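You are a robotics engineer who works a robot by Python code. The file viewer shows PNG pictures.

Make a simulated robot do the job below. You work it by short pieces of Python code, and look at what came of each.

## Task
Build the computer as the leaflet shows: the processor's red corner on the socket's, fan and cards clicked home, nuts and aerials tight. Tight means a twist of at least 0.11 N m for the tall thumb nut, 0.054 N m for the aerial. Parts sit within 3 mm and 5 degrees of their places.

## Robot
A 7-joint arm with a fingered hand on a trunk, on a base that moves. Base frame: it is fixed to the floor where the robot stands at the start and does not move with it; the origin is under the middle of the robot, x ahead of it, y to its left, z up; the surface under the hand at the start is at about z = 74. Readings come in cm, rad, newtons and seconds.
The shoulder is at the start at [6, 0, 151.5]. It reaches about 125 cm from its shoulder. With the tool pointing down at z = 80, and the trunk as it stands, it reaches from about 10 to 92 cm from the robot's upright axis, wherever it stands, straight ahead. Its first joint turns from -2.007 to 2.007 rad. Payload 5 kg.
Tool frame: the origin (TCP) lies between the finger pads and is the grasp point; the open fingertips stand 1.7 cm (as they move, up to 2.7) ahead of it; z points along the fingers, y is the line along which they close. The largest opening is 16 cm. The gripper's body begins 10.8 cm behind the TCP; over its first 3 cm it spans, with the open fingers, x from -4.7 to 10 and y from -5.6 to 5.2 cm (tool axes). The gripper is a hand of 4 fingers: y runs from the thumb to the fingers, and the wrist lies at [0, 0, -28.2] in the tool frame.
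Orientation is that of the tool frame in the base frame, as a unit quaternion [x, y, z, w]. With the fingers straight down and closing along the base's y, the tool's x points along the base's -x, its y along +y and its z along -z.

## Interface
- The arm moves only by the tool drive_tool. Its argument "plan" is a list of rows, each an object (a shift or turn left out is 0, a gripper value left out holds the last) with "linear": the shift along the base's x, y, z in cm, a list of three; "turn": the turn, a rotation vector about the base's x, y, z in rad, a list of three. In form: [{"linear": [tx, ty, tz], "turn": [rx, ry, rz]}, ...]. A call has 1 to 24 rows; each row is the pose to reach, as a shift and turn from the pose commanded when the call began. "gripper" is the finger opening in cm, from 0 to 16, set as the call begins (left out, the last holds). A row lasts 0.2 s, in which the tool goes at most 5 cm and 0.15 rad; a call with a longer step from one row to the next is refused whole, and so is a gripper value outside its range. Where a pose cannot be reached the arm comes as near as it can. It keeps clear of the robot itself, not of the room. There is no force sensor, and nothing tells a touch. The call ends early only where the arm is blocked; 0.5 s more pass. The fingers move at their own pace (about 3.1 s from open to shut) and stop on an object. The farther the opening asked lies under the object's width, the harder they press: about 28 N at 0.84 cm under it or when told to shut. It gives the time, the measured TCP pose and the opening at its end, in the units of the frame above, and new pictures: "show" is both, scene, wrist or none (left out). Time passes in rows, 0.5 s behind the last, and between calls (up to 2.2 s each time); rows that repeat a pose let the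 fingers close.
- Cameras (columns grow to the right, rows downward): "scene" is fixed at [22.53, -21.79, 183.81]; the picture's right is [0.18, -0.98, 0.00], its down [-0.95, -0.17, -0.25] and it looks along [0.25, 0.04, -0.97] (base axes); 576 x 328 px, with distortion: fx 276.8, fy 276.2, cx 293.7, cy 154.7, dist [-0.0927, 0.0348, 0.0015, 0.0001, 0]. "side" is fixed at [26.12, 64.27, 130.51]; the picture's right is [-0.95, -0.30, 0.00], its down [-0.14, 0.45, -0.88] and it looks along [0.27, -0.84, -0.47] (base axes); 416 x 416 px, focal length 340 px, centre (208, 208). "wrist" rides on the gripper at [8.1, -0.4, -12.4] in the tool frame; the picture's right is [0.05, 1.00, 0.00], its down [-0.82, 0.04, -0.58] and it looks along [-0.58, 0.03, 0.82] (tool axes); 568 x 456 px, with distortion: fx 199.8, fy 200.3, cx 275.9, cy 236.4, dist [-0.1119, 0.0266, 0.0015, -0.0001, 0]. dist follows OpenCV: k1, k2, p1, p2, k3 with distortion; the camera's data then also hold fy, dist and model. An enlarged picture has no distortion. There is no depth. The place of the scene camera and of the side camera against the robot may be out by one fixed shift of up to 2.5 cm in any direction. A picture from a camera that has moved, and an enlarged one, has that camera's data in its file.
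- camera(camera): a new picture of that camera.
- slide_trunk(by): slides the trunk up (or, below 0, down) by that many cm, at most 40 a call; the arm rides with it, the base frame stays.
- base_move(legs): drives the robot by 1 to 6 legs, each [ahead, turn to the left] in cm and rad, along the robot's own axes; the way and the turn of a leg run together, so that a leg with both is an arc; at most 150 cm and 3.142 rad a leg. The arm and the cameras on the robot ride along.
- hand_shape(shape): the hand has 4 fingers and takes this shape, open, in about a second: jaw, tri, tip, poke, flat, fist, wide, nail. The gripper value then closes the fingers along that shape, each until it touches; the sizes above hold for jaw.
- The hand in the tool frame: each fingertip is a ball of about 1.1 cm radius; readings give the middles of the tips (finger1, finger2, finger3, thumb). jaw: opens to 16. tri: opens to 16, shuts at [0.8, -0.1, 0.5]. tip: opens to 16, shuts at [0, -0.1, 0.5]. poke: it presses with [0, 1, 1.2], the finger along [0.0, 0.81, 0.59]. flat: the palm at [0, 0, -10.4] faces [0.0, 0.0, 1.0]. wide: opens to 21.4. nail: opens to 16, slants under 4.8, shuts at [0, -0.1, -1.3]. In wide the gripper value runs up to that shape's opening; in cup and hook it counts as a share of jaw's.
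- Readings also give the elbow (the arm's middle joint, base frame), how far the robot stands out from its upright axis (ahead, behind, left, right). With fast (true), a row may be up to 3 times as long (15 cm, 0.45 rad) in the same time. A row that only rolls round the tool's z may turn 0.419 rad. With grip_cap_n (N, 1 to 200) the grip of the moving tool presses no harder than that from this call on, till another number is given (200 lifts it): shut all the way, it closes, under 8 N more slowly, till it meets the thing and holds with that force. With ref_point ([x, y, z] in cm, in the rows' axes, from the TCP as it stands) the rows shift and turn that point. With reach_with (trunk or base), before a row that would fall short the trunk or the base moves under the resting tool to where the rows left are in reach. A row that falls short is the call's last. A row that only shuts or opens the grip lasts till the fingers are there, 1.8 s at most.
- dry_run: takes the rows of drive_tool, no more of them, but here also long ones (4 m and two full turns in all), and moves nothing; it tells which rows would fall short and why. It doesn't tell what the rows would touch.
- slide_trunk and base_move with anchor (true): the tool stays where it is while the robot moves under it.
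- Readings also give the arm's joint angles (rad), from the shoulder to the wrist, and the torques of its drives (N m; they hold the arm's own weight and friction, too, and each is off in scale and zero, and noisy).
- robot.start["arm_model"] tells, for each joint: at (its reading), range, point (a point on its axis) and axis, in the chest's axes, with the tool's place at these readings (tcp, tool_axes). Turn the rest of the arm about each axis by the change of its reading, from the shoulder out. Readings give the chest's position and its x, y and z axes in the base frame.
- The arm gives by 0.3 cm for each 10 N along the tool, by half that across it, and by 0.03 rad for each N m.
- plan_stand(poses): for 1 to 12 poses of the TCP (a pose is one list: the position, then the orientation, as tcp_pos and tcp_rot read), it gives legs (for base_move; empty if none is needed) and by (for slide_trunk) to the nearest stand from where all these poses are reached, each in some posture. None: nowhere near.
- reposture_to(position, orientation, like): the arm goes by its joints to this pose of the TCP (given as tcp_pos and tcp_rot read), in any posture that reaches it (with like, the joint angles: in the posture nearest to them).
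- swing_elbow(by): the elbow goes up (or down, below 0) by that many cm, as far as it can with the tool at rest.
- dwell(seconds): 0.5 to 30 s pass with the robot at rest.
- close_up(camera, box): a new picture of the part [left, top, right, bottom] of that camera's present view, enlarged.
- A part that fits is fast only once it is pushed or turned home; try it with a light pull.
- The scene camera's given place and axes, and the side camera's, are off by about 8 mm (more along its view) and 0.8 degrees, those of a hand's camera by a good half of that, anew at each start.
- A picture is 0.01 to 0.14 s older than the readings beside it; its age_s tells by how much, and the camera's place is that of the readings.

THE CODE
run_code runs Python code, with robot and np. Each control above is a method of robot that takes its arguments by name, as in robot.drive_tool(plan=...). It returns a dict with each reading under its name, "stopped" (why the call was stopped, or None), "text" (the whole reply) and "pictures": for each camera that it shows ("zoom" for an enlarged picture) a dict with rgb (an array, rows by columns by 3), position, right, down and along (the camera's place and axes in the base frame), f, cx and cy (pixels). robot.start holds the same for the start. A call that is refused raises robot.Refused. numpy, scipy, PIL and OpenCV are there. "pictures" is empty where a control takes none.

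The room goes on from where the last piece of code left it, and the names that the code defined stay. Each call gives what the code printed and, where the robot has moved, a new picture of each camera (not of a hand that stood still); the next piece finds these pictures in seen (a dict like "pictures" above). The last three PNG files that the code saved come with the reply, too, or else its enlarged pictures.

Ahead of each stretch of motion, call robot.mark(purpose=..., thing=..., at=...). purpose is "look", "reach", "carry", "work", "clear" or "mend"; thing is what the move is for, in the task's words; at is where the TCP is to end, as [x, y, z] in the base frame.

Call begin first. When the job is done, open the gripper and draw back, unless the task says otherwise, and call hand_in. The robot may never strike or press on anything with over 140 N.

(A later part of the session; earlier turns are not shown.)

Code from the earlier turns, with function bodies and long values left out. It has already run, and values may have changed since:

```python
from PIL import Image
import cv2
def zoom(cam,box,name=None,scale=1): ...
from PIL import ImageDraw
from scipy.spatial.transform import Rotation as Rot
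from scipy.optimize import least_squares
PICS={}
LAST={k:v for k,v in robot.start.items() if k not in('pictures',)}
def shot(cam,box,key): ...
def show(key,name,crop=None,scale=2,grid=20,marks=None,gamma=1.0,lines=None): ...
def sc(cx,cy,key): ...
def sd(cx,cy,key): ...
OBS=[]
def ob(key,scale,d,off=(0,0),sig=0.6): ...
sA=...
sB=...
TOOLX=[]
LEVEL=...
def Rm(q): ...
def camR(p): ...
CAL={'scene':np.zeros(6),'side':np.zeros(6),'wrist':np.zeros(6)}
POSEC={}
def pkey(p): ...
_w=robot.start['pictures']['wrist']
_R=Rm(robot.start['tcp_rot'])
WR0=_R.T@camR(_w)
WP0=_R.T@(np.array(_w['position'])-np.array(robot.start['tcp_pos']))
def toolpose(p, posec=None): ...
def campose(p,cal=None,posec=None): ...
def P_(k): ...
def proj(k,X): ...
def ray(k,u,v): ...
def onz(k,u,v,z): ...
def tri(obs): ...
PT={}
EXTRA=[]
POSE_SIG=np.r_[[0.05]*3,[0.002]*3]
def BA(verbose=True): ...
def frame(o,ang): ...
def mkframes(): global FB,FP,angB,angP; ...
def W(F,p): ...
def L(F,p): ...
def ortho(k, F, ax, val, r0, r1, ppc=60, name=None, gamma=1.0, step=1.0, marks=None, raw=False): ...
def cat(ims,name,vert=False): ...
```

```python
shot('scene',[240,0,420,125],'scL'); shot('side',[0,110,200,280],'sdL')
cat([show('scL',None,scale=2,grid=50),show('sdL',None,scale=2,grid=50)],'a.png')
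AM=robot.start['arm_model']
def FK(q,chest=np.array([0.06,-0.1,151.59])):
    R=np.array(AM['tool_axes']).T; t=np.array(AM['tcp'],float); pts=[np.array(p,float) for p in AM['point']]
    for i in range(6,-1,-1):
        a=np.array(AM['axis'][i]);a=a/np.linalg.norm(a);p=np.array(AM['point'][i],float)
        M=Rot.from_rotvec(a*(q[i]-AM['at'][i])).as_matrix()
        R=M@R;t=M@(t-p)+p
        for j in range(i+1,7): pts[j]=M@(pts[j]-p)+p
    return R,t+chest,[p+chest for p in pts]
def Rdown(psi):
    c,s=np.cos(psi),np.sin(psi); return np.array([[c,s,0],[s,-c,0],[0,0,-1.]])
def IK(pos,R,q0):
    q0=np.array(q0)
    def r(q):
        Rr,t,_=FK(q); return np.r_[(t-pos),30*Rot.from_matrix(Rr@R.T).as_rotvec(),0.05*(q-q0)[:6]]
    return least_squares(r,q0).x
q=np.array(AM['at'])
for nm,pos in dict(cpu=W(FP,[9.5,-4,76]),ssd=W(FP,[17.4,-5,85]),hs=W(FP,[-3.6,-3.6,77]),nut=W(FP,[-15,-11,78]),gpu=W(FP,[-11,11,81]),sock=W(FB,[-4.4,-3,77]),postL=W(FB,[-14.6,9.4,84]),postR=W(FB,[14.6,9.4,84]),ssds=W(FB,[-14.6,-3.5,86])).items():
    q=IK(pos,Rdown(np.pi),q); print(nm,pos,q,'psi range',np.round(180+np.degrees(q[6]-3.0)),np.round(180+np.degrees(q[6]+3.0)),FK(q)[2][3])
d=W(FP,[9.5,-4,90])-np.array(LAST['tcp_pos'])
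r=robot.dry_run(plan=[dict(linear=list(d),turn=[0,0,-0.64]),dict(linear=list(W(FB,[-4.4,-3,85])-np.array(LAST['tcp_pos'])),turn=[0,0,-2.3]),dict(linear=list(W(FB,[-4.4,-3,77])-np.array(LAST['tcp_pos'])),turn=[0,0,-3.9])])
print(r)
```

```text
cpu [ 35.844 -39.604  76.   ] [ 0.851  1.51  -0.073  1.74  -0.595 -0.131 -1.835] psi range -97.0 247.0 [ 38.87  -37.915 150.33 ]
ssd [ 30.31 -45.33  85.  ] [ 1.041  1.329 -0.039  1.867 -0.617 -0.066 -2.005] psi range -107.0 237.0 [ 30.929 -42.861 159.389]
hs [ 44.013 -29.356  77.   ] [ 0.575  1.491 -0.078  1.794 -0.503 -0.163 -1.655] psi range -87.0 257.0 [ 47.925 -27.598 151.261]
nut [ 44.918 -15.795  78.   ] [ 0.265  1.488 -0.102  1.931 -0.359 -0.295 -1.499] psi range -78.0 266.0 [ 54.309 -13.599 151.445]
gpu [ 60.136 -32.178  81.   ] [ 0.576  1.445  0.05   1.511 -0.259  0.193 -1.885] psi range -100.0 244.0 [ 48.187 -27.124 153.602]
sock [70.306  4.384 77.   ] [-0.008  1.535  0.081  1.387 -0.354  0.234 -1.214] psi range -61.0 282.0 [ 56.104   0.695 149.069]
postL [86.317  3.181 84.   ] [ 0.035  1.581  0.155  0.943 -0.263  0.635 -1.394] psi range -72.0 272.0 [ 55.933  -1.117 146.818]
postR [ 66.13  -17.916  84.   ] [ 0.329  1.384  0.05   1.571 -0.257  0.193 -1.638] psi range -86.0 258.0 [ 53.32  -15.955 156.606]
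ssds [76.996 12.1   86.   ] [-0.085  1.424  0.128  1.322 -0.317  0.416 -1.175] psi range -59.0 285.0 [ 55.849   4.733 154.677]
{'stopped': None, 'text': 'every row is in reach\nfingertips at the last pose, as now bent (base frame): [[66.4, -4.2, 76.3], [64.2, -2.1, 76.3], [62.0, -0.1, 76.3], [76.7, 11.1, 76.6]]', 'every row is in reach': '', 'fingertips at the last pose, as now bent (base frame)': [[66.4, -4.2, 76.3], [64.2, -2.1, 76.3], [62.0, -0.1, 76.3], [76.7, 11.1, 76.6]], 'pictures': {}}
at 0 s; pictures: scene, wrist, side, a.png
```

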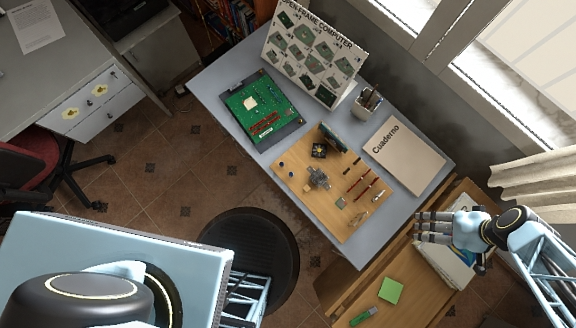

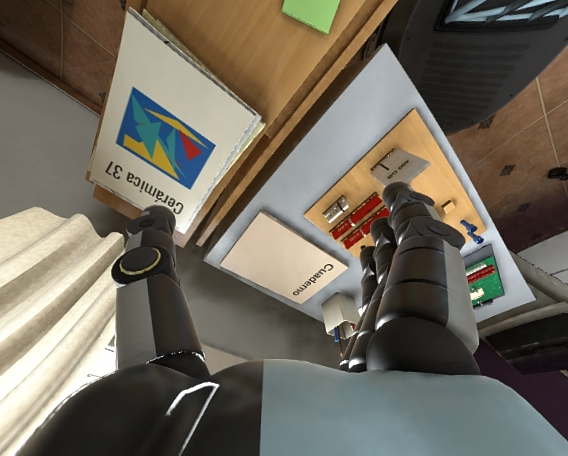

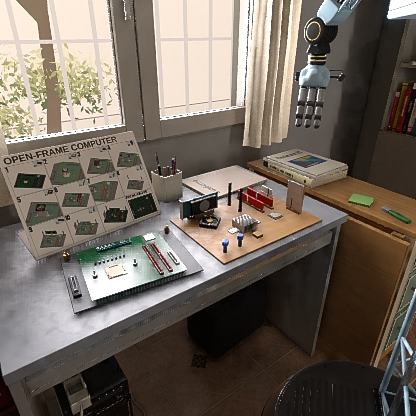

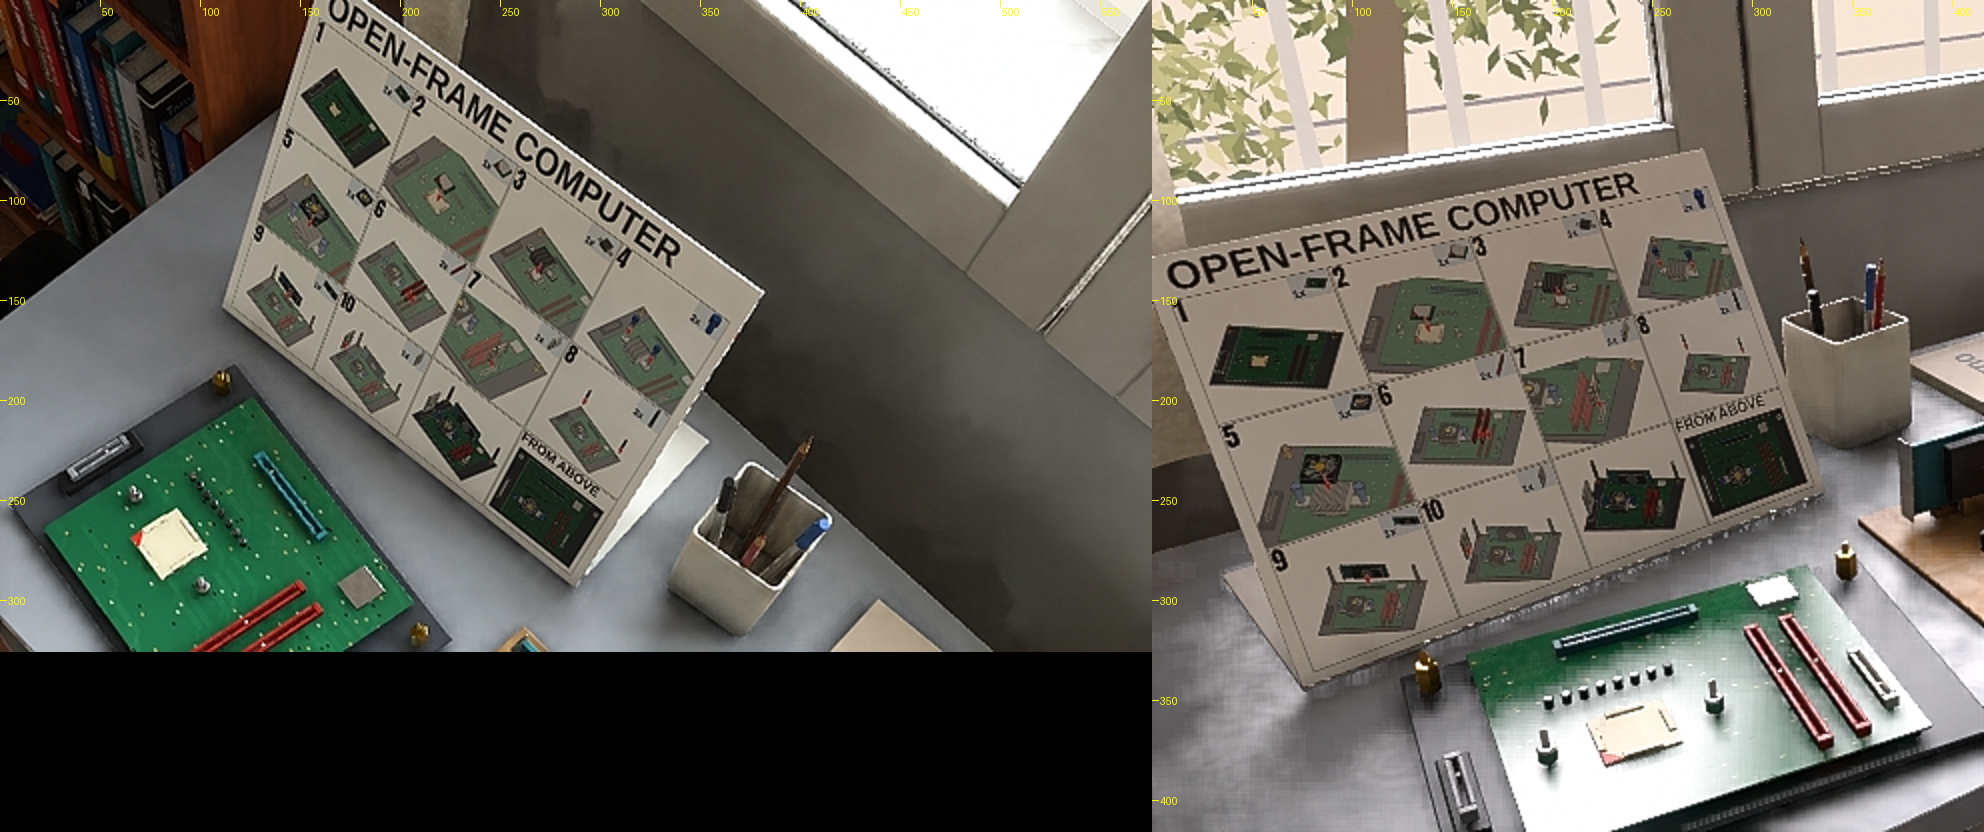

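```python
for n,o in dict(lBL=[(222,308),(156,688)],lBR=[(575,587),(672,495)],lTR=[(765,292),(552,149)],pencil=[(811,436),(650,238)],bluepen=[(824,523),(718,267)]).items():
    X=tri([('scL',o[0][0]/2,o[0][1]/2),('sdL',o[1][0]/2,o[1][1]/2)]);print(n,X,L(FB,X),L(FP,X))
LOG=[]
def upd(r,tag=''):
    global LAST
    LAST={k:v for k,v in r.items() if k!='pictures'}
    LOG.append((tag,LAST,CMD['p'].copy(),CMD['R'].copy()))
    return r
def yaw_of(R): return np.arctan2(R[1,0],R[0,0])
CMD={'p':np.array(robot.start['tcp_pos'],float),'R':Rdown(np.pi),'psi':np.pi}
def rep():
    R=Rm(LAST['tcp_rot']);e=Rot.from_matrix(R@CMD['R'].T).as_rotvec()
    print('t',LAST['t'],'stop',LAST['stopped'],'tcp',LAST['tcp_pos'],'err',np.array(LAST['tcp_pos'])-CMD['p'],'rot err',np.round(e,4),'psi %.1f'%np.degrees(CMD['psi']),'gap',LAST['finger_gap'])
    print('  tips',LAST['fingertips'],'\n  q',LAST['joint angles'],'tau',LAST['joint torques'],'chest',LAST['chest position'])
robot.mark(purpose='reach',thing='processor',at=list(W(FP,[9.53,-4.08,75.5])))
r=upd(robot.hand_shape(shape='nail'),'nail');print(r['text'])
shot('side',[262,40,362,140],'t1'); shot('scene',[395,170,545,270],'t2')
cat([show('t1',None,scale=2),show('t2',None,scale=2)],'a.png')
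```

```text
lBL [94.81   5.156 74.587] [-21.899  14.171  74.587] [-61.666  16.393  74.587]
lBR [ 73.788 -30.513  74.12 ] [18.407 23.642 74.12 ] [-20.513  20.933  74.12 ]
lTR [ 86.305 -38.317 100.363] [ 15.392  38.082 100.363] [-21.764  35.63  100.363]
pencil [ 81.392 -44.976  91.18 ] [23.599 39.135 91.18 ] [-13.489  35.686  91.18 ]
bluepen [ 76.062 -47.444  88.214] [29.068 36.991 88.214] [-8.319 32.898 88.214]
t: 0.9
tcp_pos: [29.75, -67.09, 102.81]
tcp_rot: [0.001, 1.0, 0.0, -0.001]
finger_gap: 15.96
shape: nail
fingertips: [[2.93, 12.21, -1.31], [-0.02, 9.06, 0.74], [-3.0, 12.27, -1.27], [-0.06, -9.29, 0.38]]
joint angles: [1.592, 1.194, 0.525, 1.569, -0.901, 0.637, -2.161]
joint torques: [0.27, -50.7, 13.59, -2.83, 0.07, -0.03, 0.02]
elbow: [7.18, -47.82, 166.45]
trunk travel left (down, up): [-87.0, 12.0]
robot x, y, heading: [0.06, -0.11, 0.002]
stands out: [36.8, 31.0, 35.0, 78.0]
chest position: [0.06, -0.1, 151.59]
chest axes: [[1.0, 0.0, 0.0], [0.0, 1.0, 0.0003], [0.0, -0.0003, 1.0]]
at 1 s; pictures: scene, wrist, side, a.png
```

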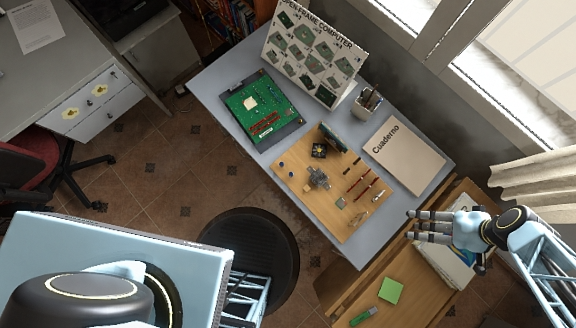

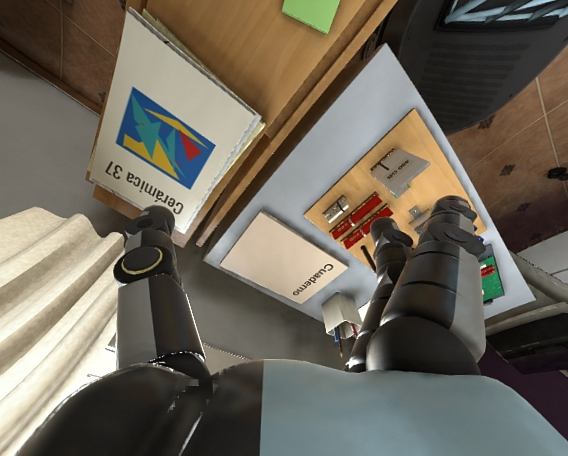

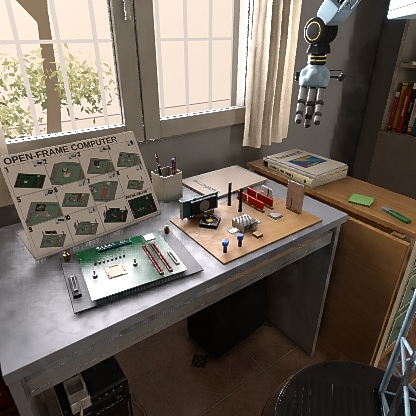

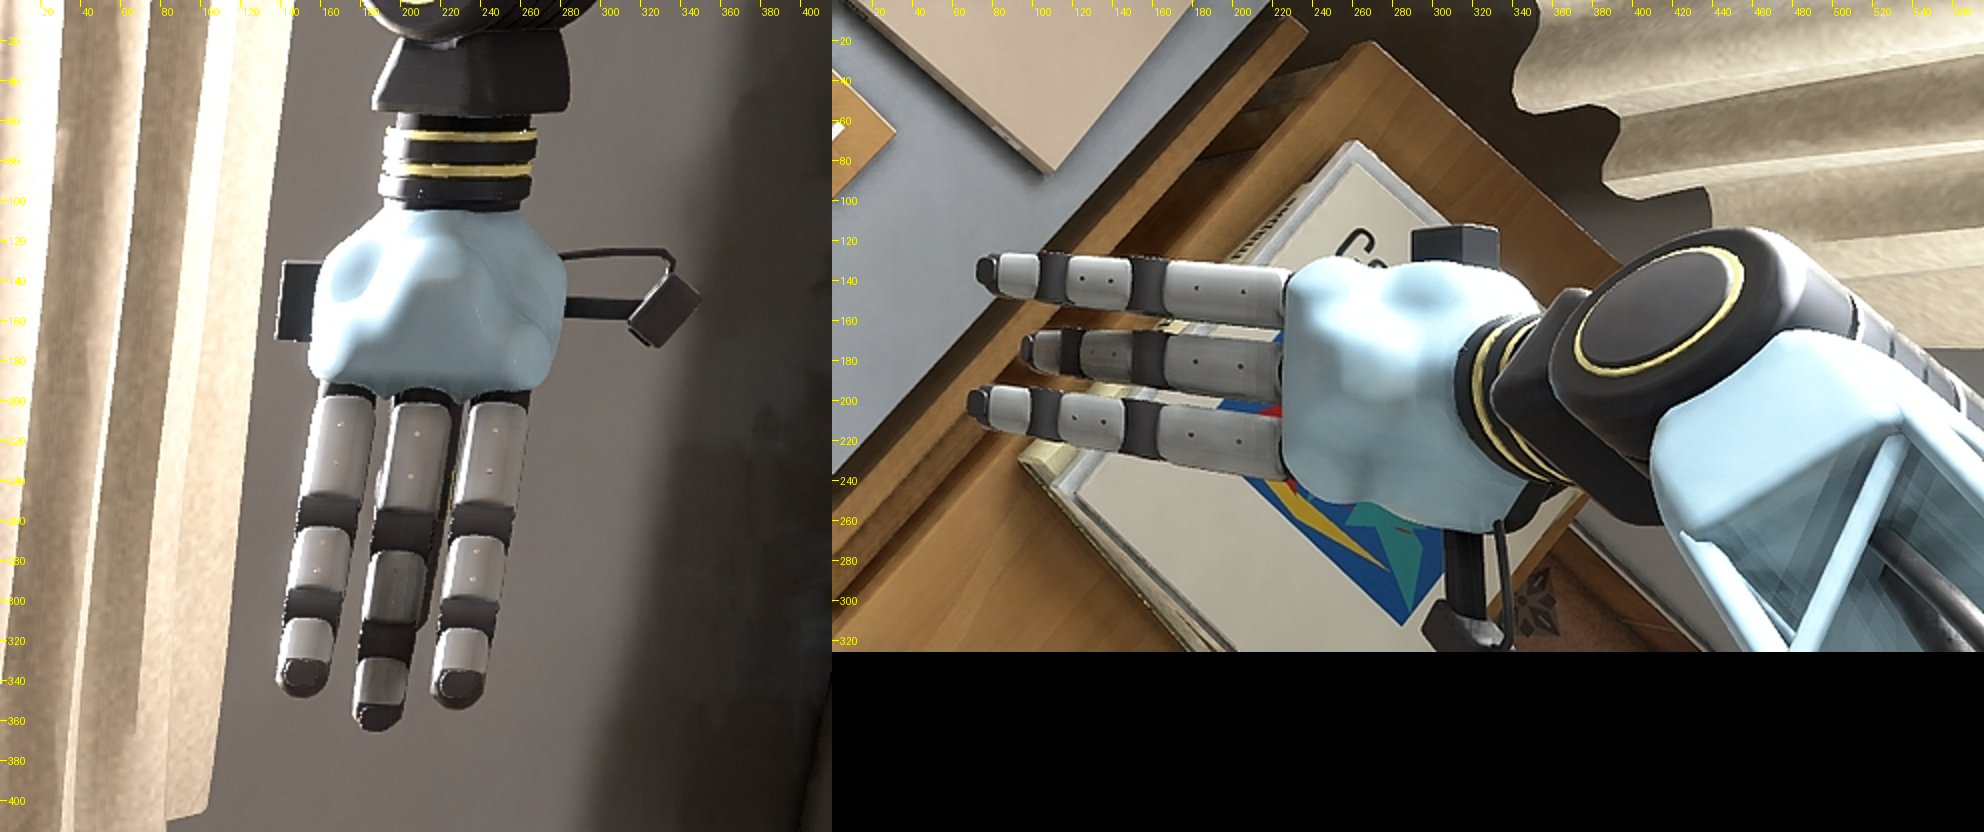

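```python
def send(P,Rs,psi_end,tag='',**kw):
    # P, Rs: absolute poses of the rows
    out=None
    for s in range(0,len(P),24):
        rows=[dict(linear=[float(x) for x in (p-CMD['p'])],turn=[float(x) for x in rv]) for p,rv in zip(P[s:s+24],unwrap_rv([R@CMD['R'].T for R in Rs[s:s+24]]))]
        out=robot.drive_tool(plan=rows,**kw)
        CMD['p']=np.array(P[s:s+24][-1],float);CMD['R']=Rs[s:s+24][-1]
        CMD['psi']=psi_end
        upd(out,tag)
        if out['stopped']: print('STOPPED',out['text']);break
    return out
def unwrap_rv(Ms):
    out=[];prev=np.zeros(3)
    for M in Ms:
        rv=Rot.from_matrix(M).as_rotvec();n=np.linalg.norm(rv)
        if n>1e-6:
            c=[rv*(n+k*2*np.pi)/n for k in(-2,-1,0,1)]; rv=min(c,key=lambda x:np.linalg.norm(x-prev))
        out.append(rv);prev=rv
    return out
def tiltR(psi,tilt):
    return Rdown(psi)@Rot.from_rotvec(tilt).as_matrix()
CMD['tilt']=np.zeros(3)
def path(wps,n=None,vmax=4.6,wmax=0.145,rnd=3.0,ease=2.5):
    # wps: list of (pos,psi[,tilt]); rounded corners, eased ends
    K=[np.r_[CMD['p'],CMD['psi'],CMD['tilt']]]
    for w in wps: K.append(np.r_[w[0],w[1] if w[1] is not None else K[-1][3],w[2] if len(w)>2 else K[-1][4:]])
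    K=np.array(K);pts=[K[0]]
    for i in range(1,len(K)-1):
        a,b,c=K[i-1],K[i],K[i+1]
        la=max(np.linalg.norm((b-a)[:3]),1e-6);lc=max(np.linalg.norm((c-b)[:3]),1e-6)
        s=b+(a-b)*min(0.5,rnd/la);e=b+(c-b)*min(0.5,rnd/lc)
        for t in np.linspace(0,1,12): pts.append((1-t)**2*s+2*t*(1-t)*b+t*t*e)
    pts.append(K[-1]);pts=np.array(pts);d=np.diff(pts,axis=0)
    cost=np.maximum(np.linalg.norm(d[:,:3],axis=1)/vmax,np.linalg.norm(d[:,3:],axis=1)/wmax)
    S=np.r_[0,np.cumsum(cost+1e-9)]
    def prof(n):
        k=np.arange(n)+.5; v=np.minimum(1,np.minimum(k+.5,n-k+.5)/ease) if ease else np.ones(n); return v
    m=n or 1
    while S[-1]/prof(m).sum()>1.0+1e-6: m+=1
    v=prof(m);s=np.cumsum(v)/v.sum()*S[-1]
    return np.array([np.interp(s,S,pts[:,j]) for j in range(7)]).T
def run(Q,tag='',hold=0,**kw):
    if hold: Q=np.r_[Q,np.repeat(Q[-1:],hold,0)]
    out=send([q[:3] for q in Q],[tiltR(q[3],q[4:]) for q in Q],Q[-1][3],tag,**kw)
    CMD['tilt']=Q[-1][4:].copy()
    rep();return out
def go(wps,tag='',n=None,vmax=4.6,wmax=0.145,rnd=3.0,ease=2.5,hold=0,**kw):
    Q=path(wps,n,vmax,wmax,rnd,ease);print(len(Q),'rows');return run(Q,tag,hold,**kw)
D=np.radians
psiP=angP+2*np.pi
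print(np.degrees(psiP))
go([(W(FP,[9.7,-4.08,89.0]),psiP)],'above cpu',n=13,gripper=4.0)
```

```text
233.19193900687452
13 rows
t 4.0 stop None tcp [35.88, -39.92, 89.0] err [ 0.22  -0.203  0.   ] rot err [ 0.001  0.003 -0.001] psi 233.2 gap 3.67
  tips [[2.94, 12.0, -1.11], [0.02, 2.43, -1.3], [-3.04, 11.91, -1.08], [0.06, -3.29, -1.27]] 
  q [1.185, 1.276, 0.265, 1.967, -1.906, 0.272, -1.686] tau [-0.16, -44.74, 10.31, 2.31, 0.08, -0.02, 0.01] chest [0.07, -0.11, 151.54]
at 4 s; pictures: scene, wrist, side
```

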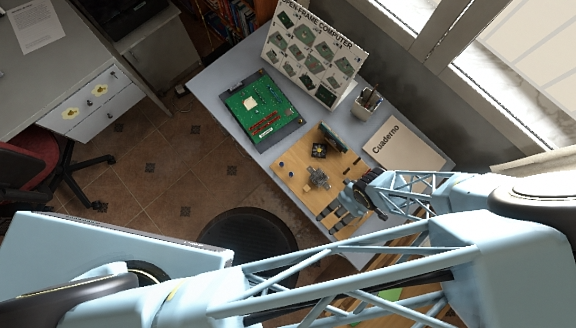

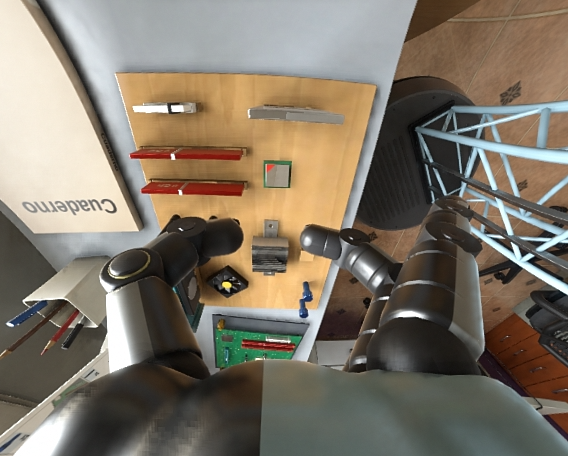

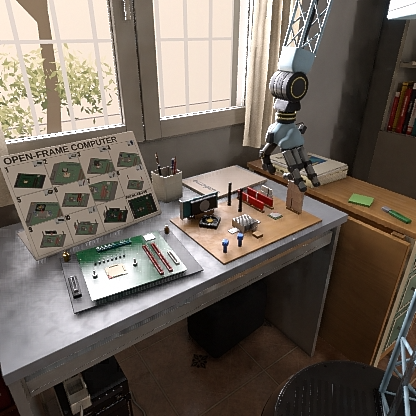

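```python
def wz(cx,cy,key,w=100): 
    h=w*456/568; return shot('wrist',[cx-w/2,cy-h/2,cx+w/2,cy+h/2],key)
wz(190,140,'w1a',160);wz(295,150,'w1b',120);wz(265,270,'w1c',120);wz(265,330,'w1d',120);wz(350,110,'w1e',100)
def mk(key,names=None,skip=('s0_','s1_')):
    p=PICS[key];H,W_=p['rgb'].shape[:2];out=[]
    for n,X in PT.items():
        if n.startswith(skip): continue
        if names and not n.startswith(names): continue
        R,t=campose(p)
        if ((X-t)@R)[2]<1: continue
        u,v=proj(p,X)
        if 0<u<W_ and 0<v<H: out.append((u,v,n))
    return out
cat([show('w1a',None,scale=1.7,marks=mk('w1a')),show('w1b',None,scale=1.7,marks=mk('w1b'))],'a.png')
cat([show('w1c',None,scale=1.7,marks=mk('w1c')),show('w1d',None,scale=1.7,marks=mk('w1d'))],'b.png')
sd(290,160,'sd1a'); shot('scene',[300,178,396,232],'sc1a')
cat([show('sd1a',None,scale=2),show('sc1a',None,scale=2)],'c.png')
```

```text
at 4 s; pictures: a.png, b.png, c.png
```

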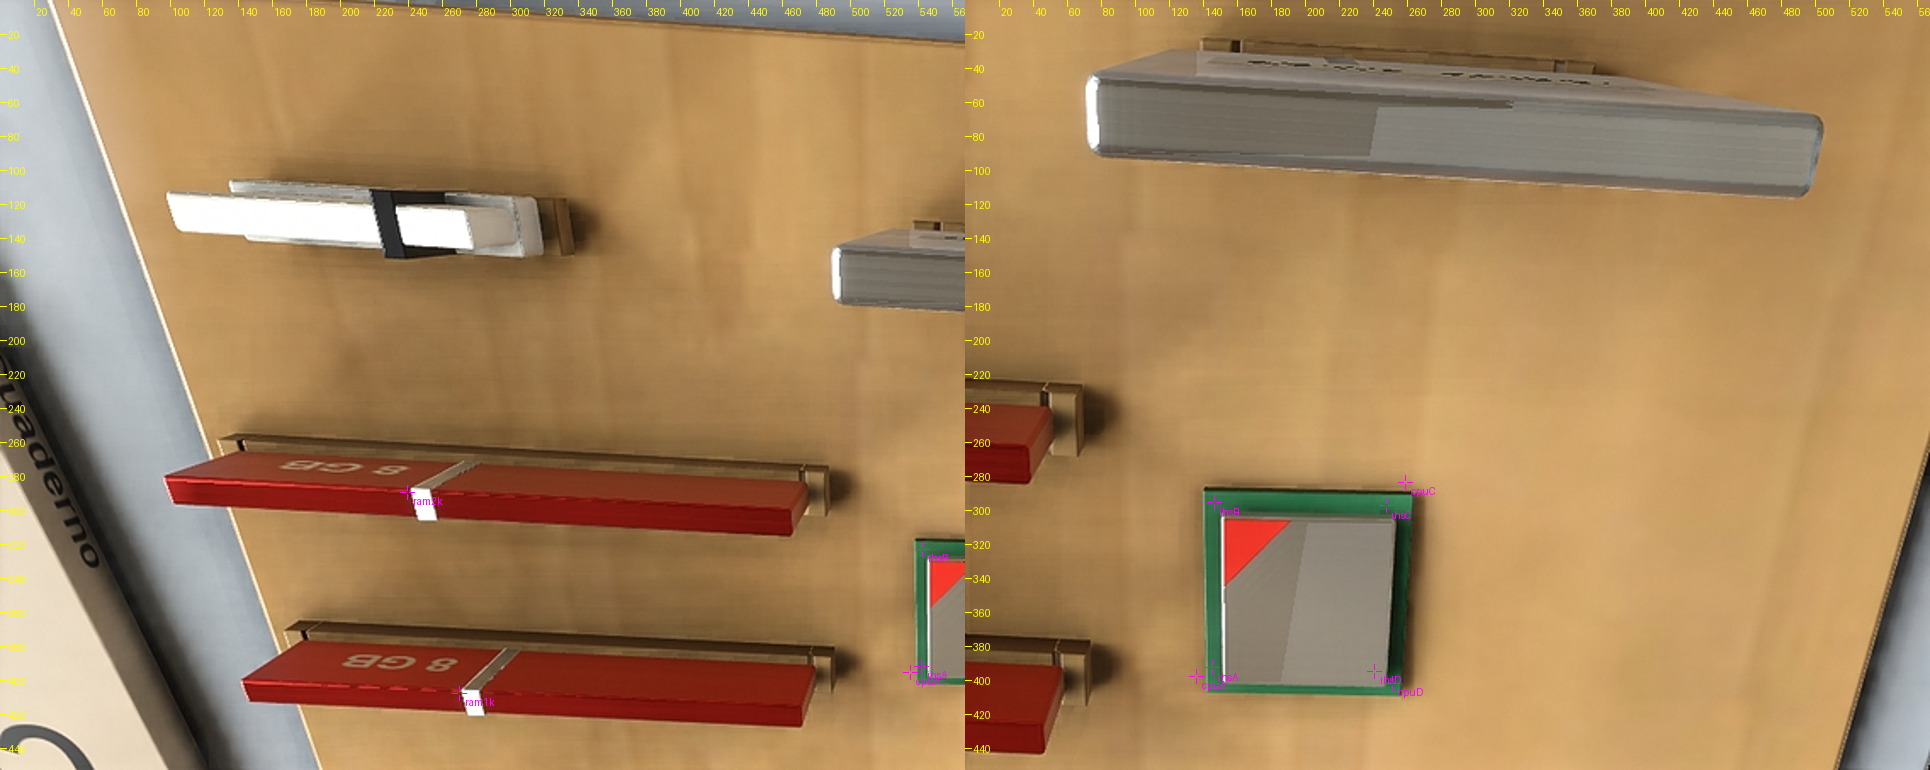

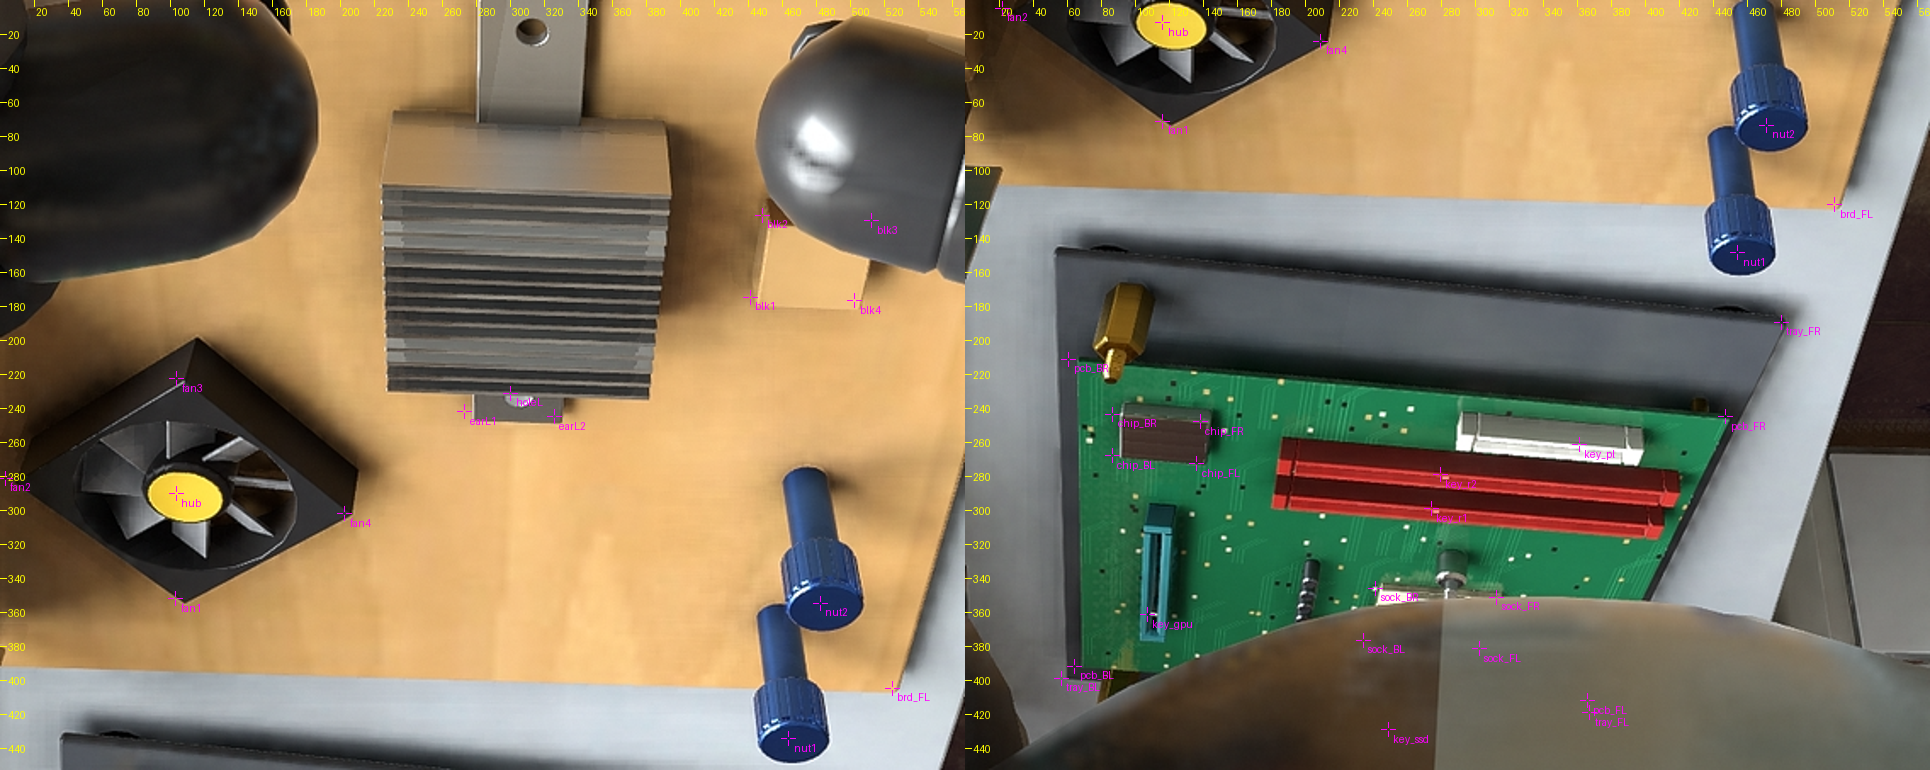

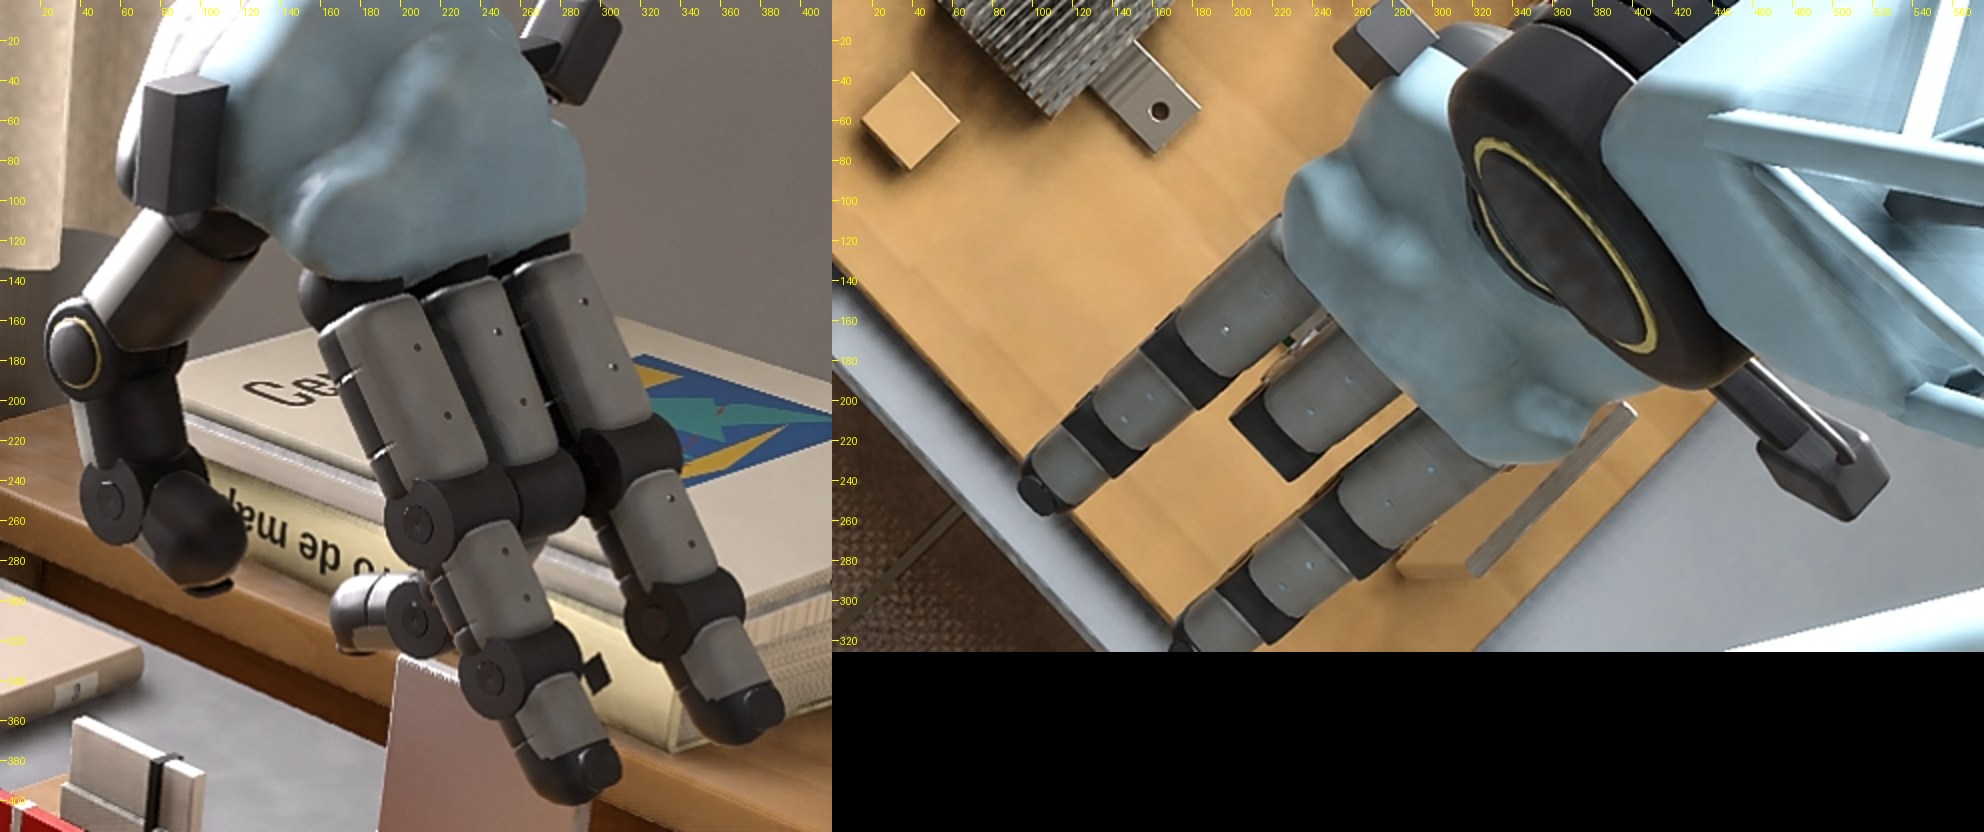

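```python
def sh(d,dx,dy=0): return {k:(v[0]-dx,v[1]-dy) for k,v in d.items()}
ob('w1a',1.7,dict(ram2k=(424,504),ram1k=(473,702)),sig=0.8)
ob('w1b',1.7,sh(dict(ihsB=(1223,518),ihsC=(1394,520),ihsD=(1388,686),ihsA=(1223,685),cpuB=(1204,491),cpuC=(1413,494),cpuD=(1406,696),cpuA=(1206,695)),965),sig=1.0)
ob('w1c',1.7,dict(holeR=(532,31),earL1=(474,421),earL2=(562,423),blk1=(757,307),blk4=(861,310),fan3=(184,383),fan4=(352,518),fan1=(184,603),hub=(185,497),nut2=(825,608),nut1=(793,741),brd_FL=(899,693)),sig=0.8)
ob('w1d',1.7,sh(dict(tray_BR=(1057,252),tray_FR=(1787,324),pcb_BR=(1078,362),pcb_FR=(1731,417),pcb_BL=(1083,670),key_gpu=(1153,616),chip_BR=(1120,417),chip_FR=(1207,423),chip_BL=(1120,458),chip_FL=(1202,464)),965),sig=0.9)
sB=[[(417,347),(447,415),(505,551),(526,597)],[(497,331),(523,401)],[(584,301),(613,366),(670,497),(691,543)]]
sA=[[(1265,294),(1225,329),(1149,396),(1123,420)],[(1350,379),(1311,412)],[(1431,469),(1389,503),(1309,565),(1282,587)]]
for i,tx in enumerate([-3,0,3]):
    for j in range(len(sA[i])):
        n=f's1_{i}{j}'
        ob('sc1a',2,{n:(sA[i][j][0]-832,sA[i][j][1])}); ob('sd1a',2,{n:sB[i][j]})
        TOOLX.append((n,'sc1a',0,tx,0.06))
BA();mkframes()
print(np.degrees(angB),np.degrees(angP),FB[0],FP[0],PT['pcb_FL'],PT['brd_FL'])
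for n in sorted(PT):
    if n[:3] in('cpu','ihs'): print(n,L(FP,PT[n]))
def toolF(p):
    R,t=toolpose(P_(p)); return (t,R)
def tipmarks(key,tips=None,r=1.1):
    p=PICS[key];R,t=toolpose(p);tips=LAST['fingertips'] if tips is None else tips;ls=[]
    Rc,tc=campose(p)
    for c in tips:
        C=t+R@np.array(c);d=C-tc;dist=np.linalg.norm(d);d/=dist;a=np.cross(d,[0.1,0.2,1]);a/=np.linalg.norm(a);b=np.cross(d,a)
        rr=r/np.sqrt(1-(r/dist)**2)
        pts=[proj(p,C+rr*(a*np.cos(x)+b*np.sin(x))) for x in np.linspace(0,2*np.pi,49)]
        ls+=[(pts[i],pts[i+1]) for i in range(0,48,2)]
    return ls
wz(222,235,'w1t',95);wz(325,240,'w1f',95)
cat([show('w1t',None,scale=1.7,gamma=0.6,lines=tipmarks('w1t')),show('w1f',None,scale=1.7,gamma=0.6,lines=tipmarks('w1f'))],'a.png')
show('sd1a','b.png',crop=(20,200,260,350),scale=6,gamma=0.7,lines=tipmarks('sd1a'))
```

```text
scene [ 0.275  0.8    0.147  0.006  0.014 -0.006] +- [0.188 0.183 0.441 0.001 0.002 0.004]
side [-0.02   0.439  0.3    0.01  -0.007 -0.004] +- [0.512 0.337 0.403 0.001 0.004 0.002]
wrist [ 0.071  0.112  0.034 -0.005  0.001 -0.003] +- [0.06  0.133 0.376 0.002 0.003 0.004]
pose (np.float64(29.74), np.float64(-67.09), np.float64(102.81)) [-0.012  0.03  -0.001  0.001 -0.001  0.   ]
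pose (np.float64(35.88), np.float64(-39.92), np.float64(89.0)) [ 0.011 -0.032  0.001 -0.001 -0.001  0.   ]
sc0a 15 rms 0.38 []
sc0b 7 rms 0.38 []
sc0c 10 rms 0.59 [('gpu_tr', array([-0. ,  2.1]))]
sc0d 13 rms 0.35 []
sc0e 11 rms 0.41 []
sc0f 1 rms 0.13 []
sc0h 12 rms 0.12 []
sc1a 10 rms 0.17 []
sd0a 8 rms 0.20 []
sd0b 11 rms 0.22 []
sd0c 6 rms 0.23 []
sd0d 11 rms 0.42 []
sd0e 12 rms 0.27 []
sd0f 9 rms 0.27 []
sd0g 1 rms 0.40 []
sd0h 1 rms 0.23 []
sd0i 12 rms 0.16 []
sd1a 10 rms 0.13 []
w0a 3 rms 0.54 []
w0b 1 rms 0.20 []
w0c 11 rms 0.51 []
w1a 2 rms 0.40 []
w1b 8 rms 0.75 [('cpuD', array([-1.6,  0.4]))]
w1c 12 rms 0.43 []
w1d 10 rms 0.59 []
-133.56850021965255 -126.65854268553993 [69.496 -0.158  0.   ] [ 44.721 -33.978   0.   ] [69.937 16.192 75.638] [45.229 -8.393 74.448]
cpuA [ 7.656 -2.282 74.732]
cpuB [11.385 -2.179 74.73 ]
cpuC [11.498 -5.868 74.732]
cpuD [ 7.793 -6.034 74.811]
ihsA [ 8.019 -2.601 75.157]
ihsB [11.068 -2.543 75.213]
ihsC [11.161 -5.54  75.152]
ihsD [ 8.124 -5.646 75.17 ]
at 4 s; pictures: a.png, b.png
```

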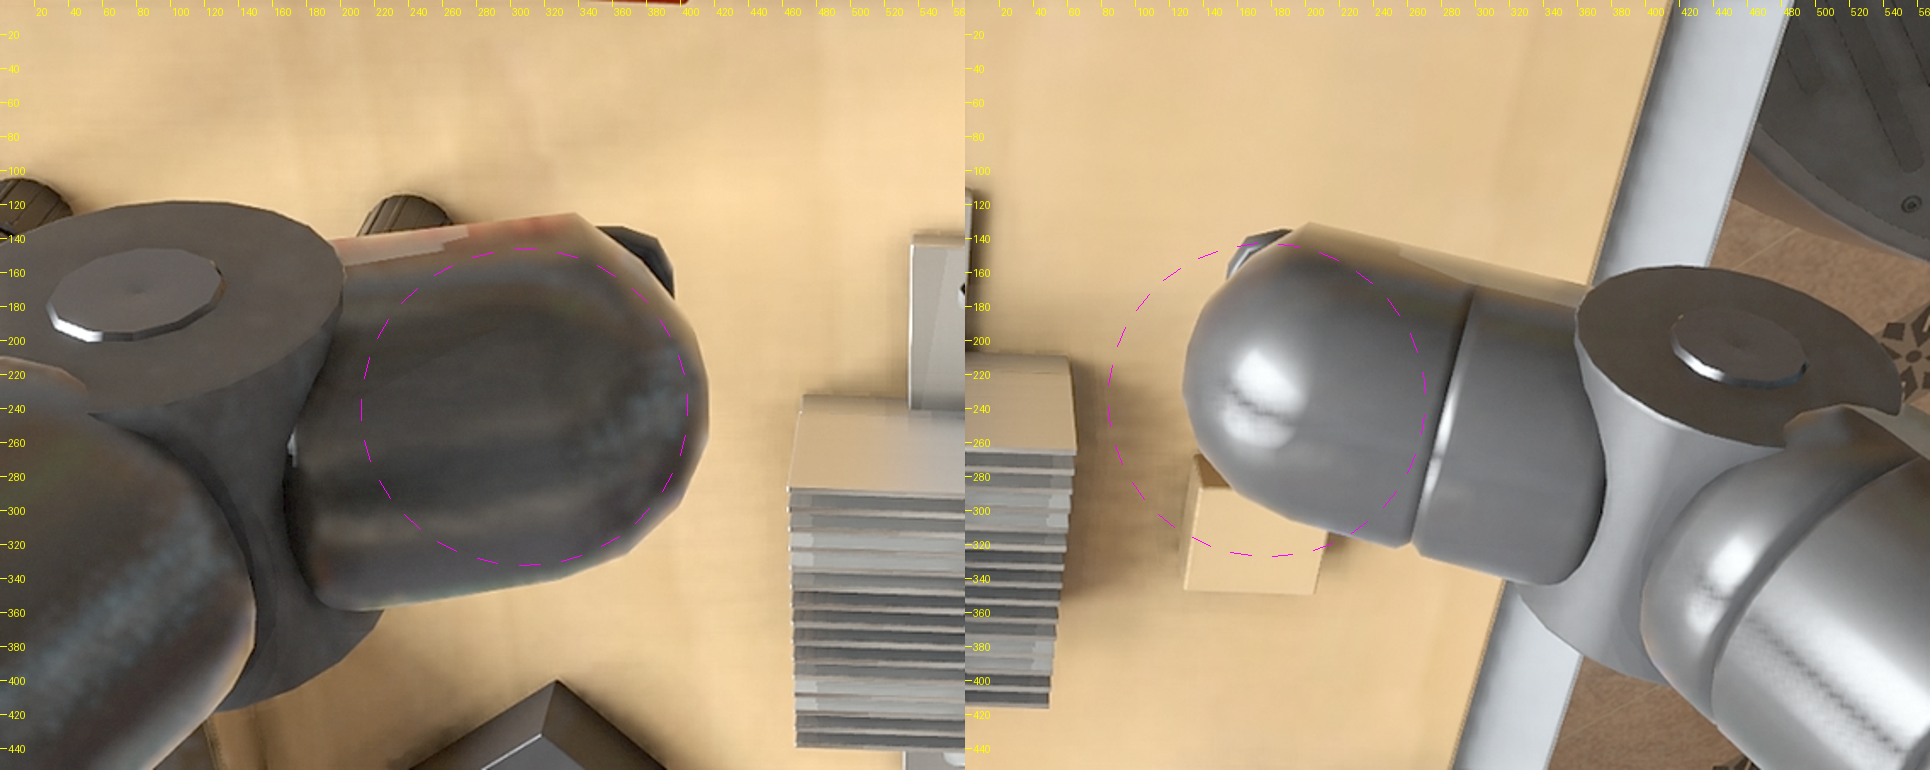

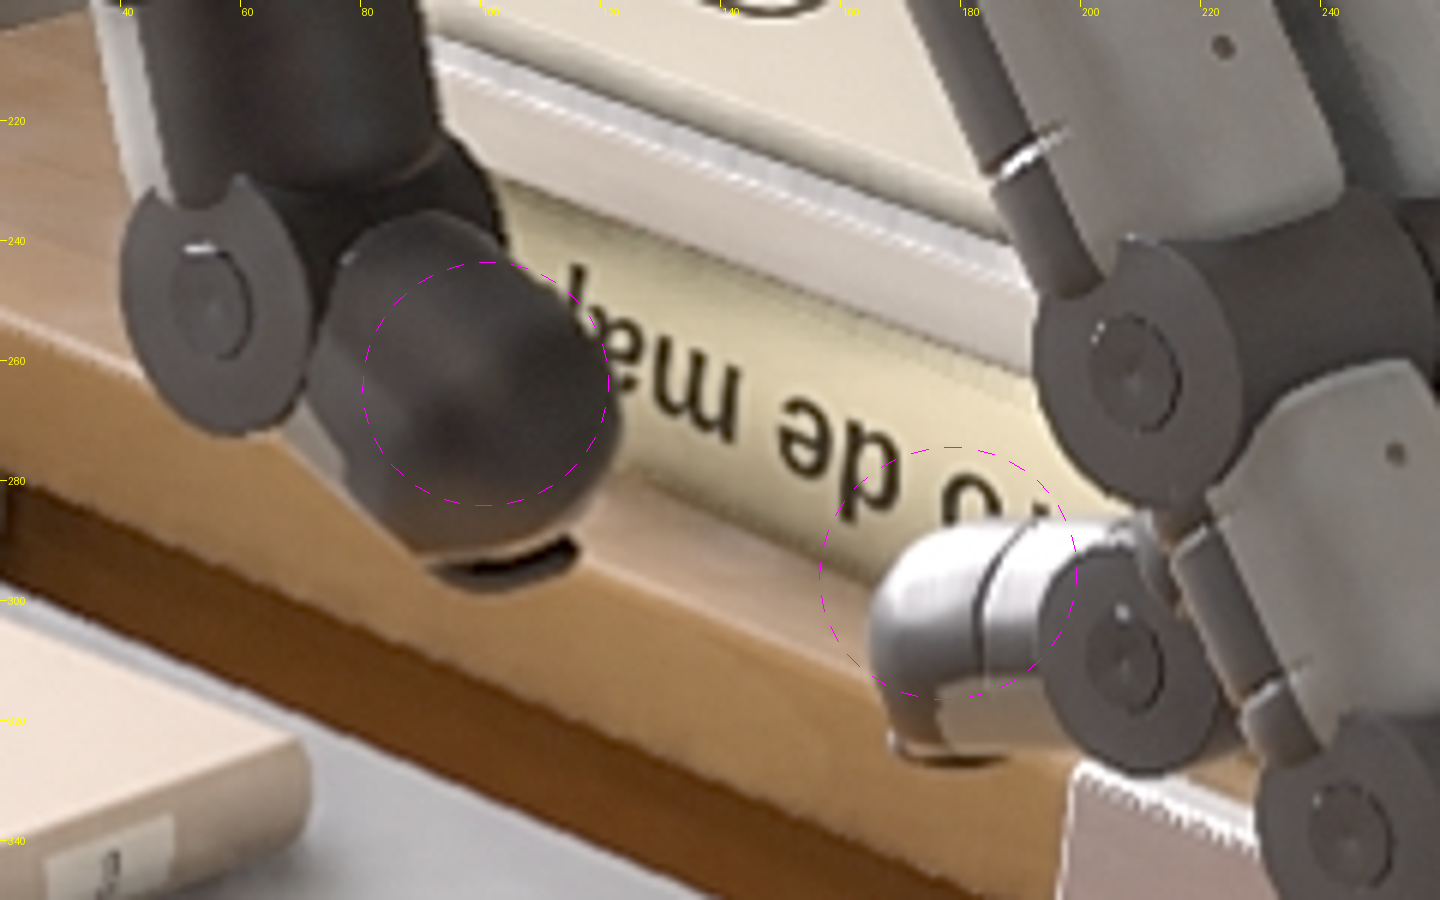

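```python
r=robot.camera(camera='wrist');print(r.keys(),r['text']); print({a:b for a,b in r['pictures']['wrist'].items() if a!='rgb'})
print(toolpose(PICS['w1a'],{}))
r=upd(robot.dwell(seconds=0.5));rep()
```

```text
dict_keys(['stopped', 'text', 'taken', 'pictures']) taken
{'position': array([ 31.17, -46.63, 101.43]), 'right': array([-0.83 ,  0.558,  0.003]), 'down': array([0.458, 0.678, 0.576]), 'along': array([ 0.32 ,  0.479, -0.818]), 'f': 199.8, 'cx': 275.9, 'cy': 236.4, 'fy': 200.3, 'dist': array([-0.112,  0.027,  0.002, -0.   ,  0.   ]), 'model': 'radial', 'age_s': 0.11}
(array([[-0.601, -0.799, -0.004],
       [-0.799,  0.601, -0.001],
       [ 0.003,  0.002, -1.   ]]), array([ 35.747, -39.9  ,  89.025]))
t 4.5 stop None tcp [35.9, -39.91, 88.98] err [ 0.24  -0.193 -0.02 ] rot err [ 0.001  0.003 -0.001] psi 233.2 gap 3.86
  tips [[3.01, 12.5, -1.51], [0.02, 3.02, -1.23], [-2.93, 12.4, -1.5], [0.01, -3.34, -1.39]] 
  q [1.185, 1.276, 0.267, 1.967, -1.906, 0.272, -1.686] tau [-0.31, -43.81, 10.47, 3.47, 0.25, -0.04, 0.01] chest [0.06, -0.09, 151.54]
at 5 s; pictures: scene, wrist, side
```

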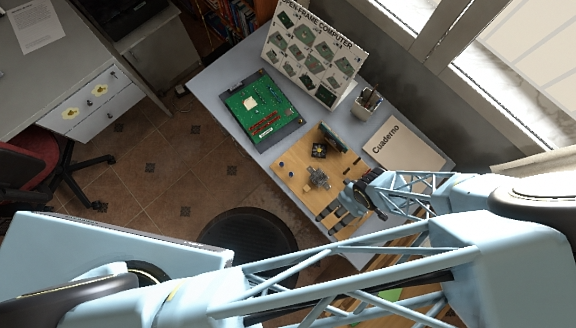

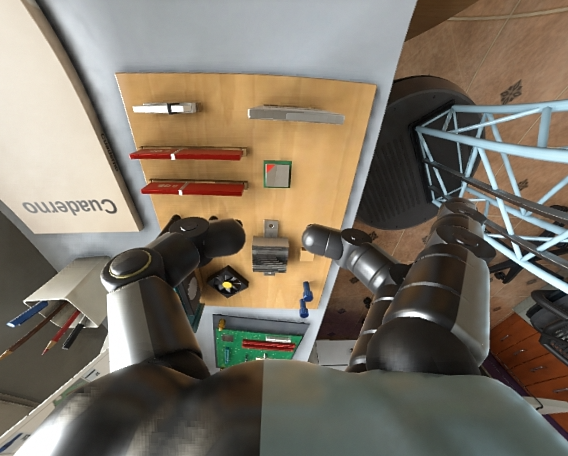

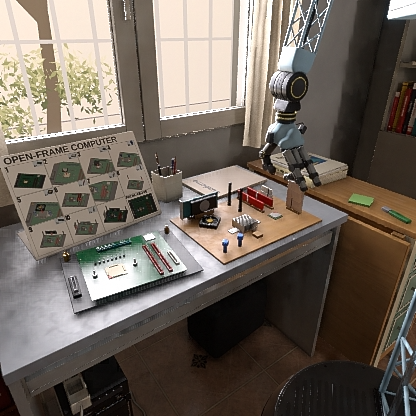

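```python
wz(222,235,'w2t',95);wz(325,240,'w2f',95);sd(290,160,'sd2a');wz(295,150,'w2b',120)
cat([show('w2t',None,scale=1.7,gamma=0.6,lines=tipmarks('w2t')),show('w2f',None,scale=1.7,gamma=0.6,lines=tipmarks('w2f'))],'a.png')
show('sd2a','b.png',crop=(20,200,416,416),scale=4,gamma=0.7,lines=tipmarks('sd2a'))
print(toolpose(PICS['w2t'],{}),LAST['tcp_rot'],PICS['w2t']['position'],PICS['w1t']['position'])
g=lambda k:cv2.cvtColor(PICS[k]['rgb'],cv2.COLOR_RGB2GRAY).astype(np.float32)
print(cv2.phaseCorrelate(g('w1b'),g('w2b')))
print(FK(LAST['joint angles'])[:2])
```

```text
(array([[-0.602, -0.799, -0.003],
       [-0.799,  0.602, -0.   ],
       [ 0.002,  0.002, -1.   ]]), array([ 35.771, -39.879,  89.01 ])) [-0.447, 0.894, 0.001, -0.001] [ 31.18 -46.61 101.41] [ 31.17 -46.63 101.43]
((0.08605478120716725, 0.1516317740699833), 0.8901119231625839)
(array([[-0.6  , -0.8  , -0.001],
       [-0.8  ,  0.6  , -0.001],
       [ 0.001,  0.   , -1.   ]]), array([ 36.006, -39.898,  89.164]))
at 5 s; pictures: a.png, b.png
```

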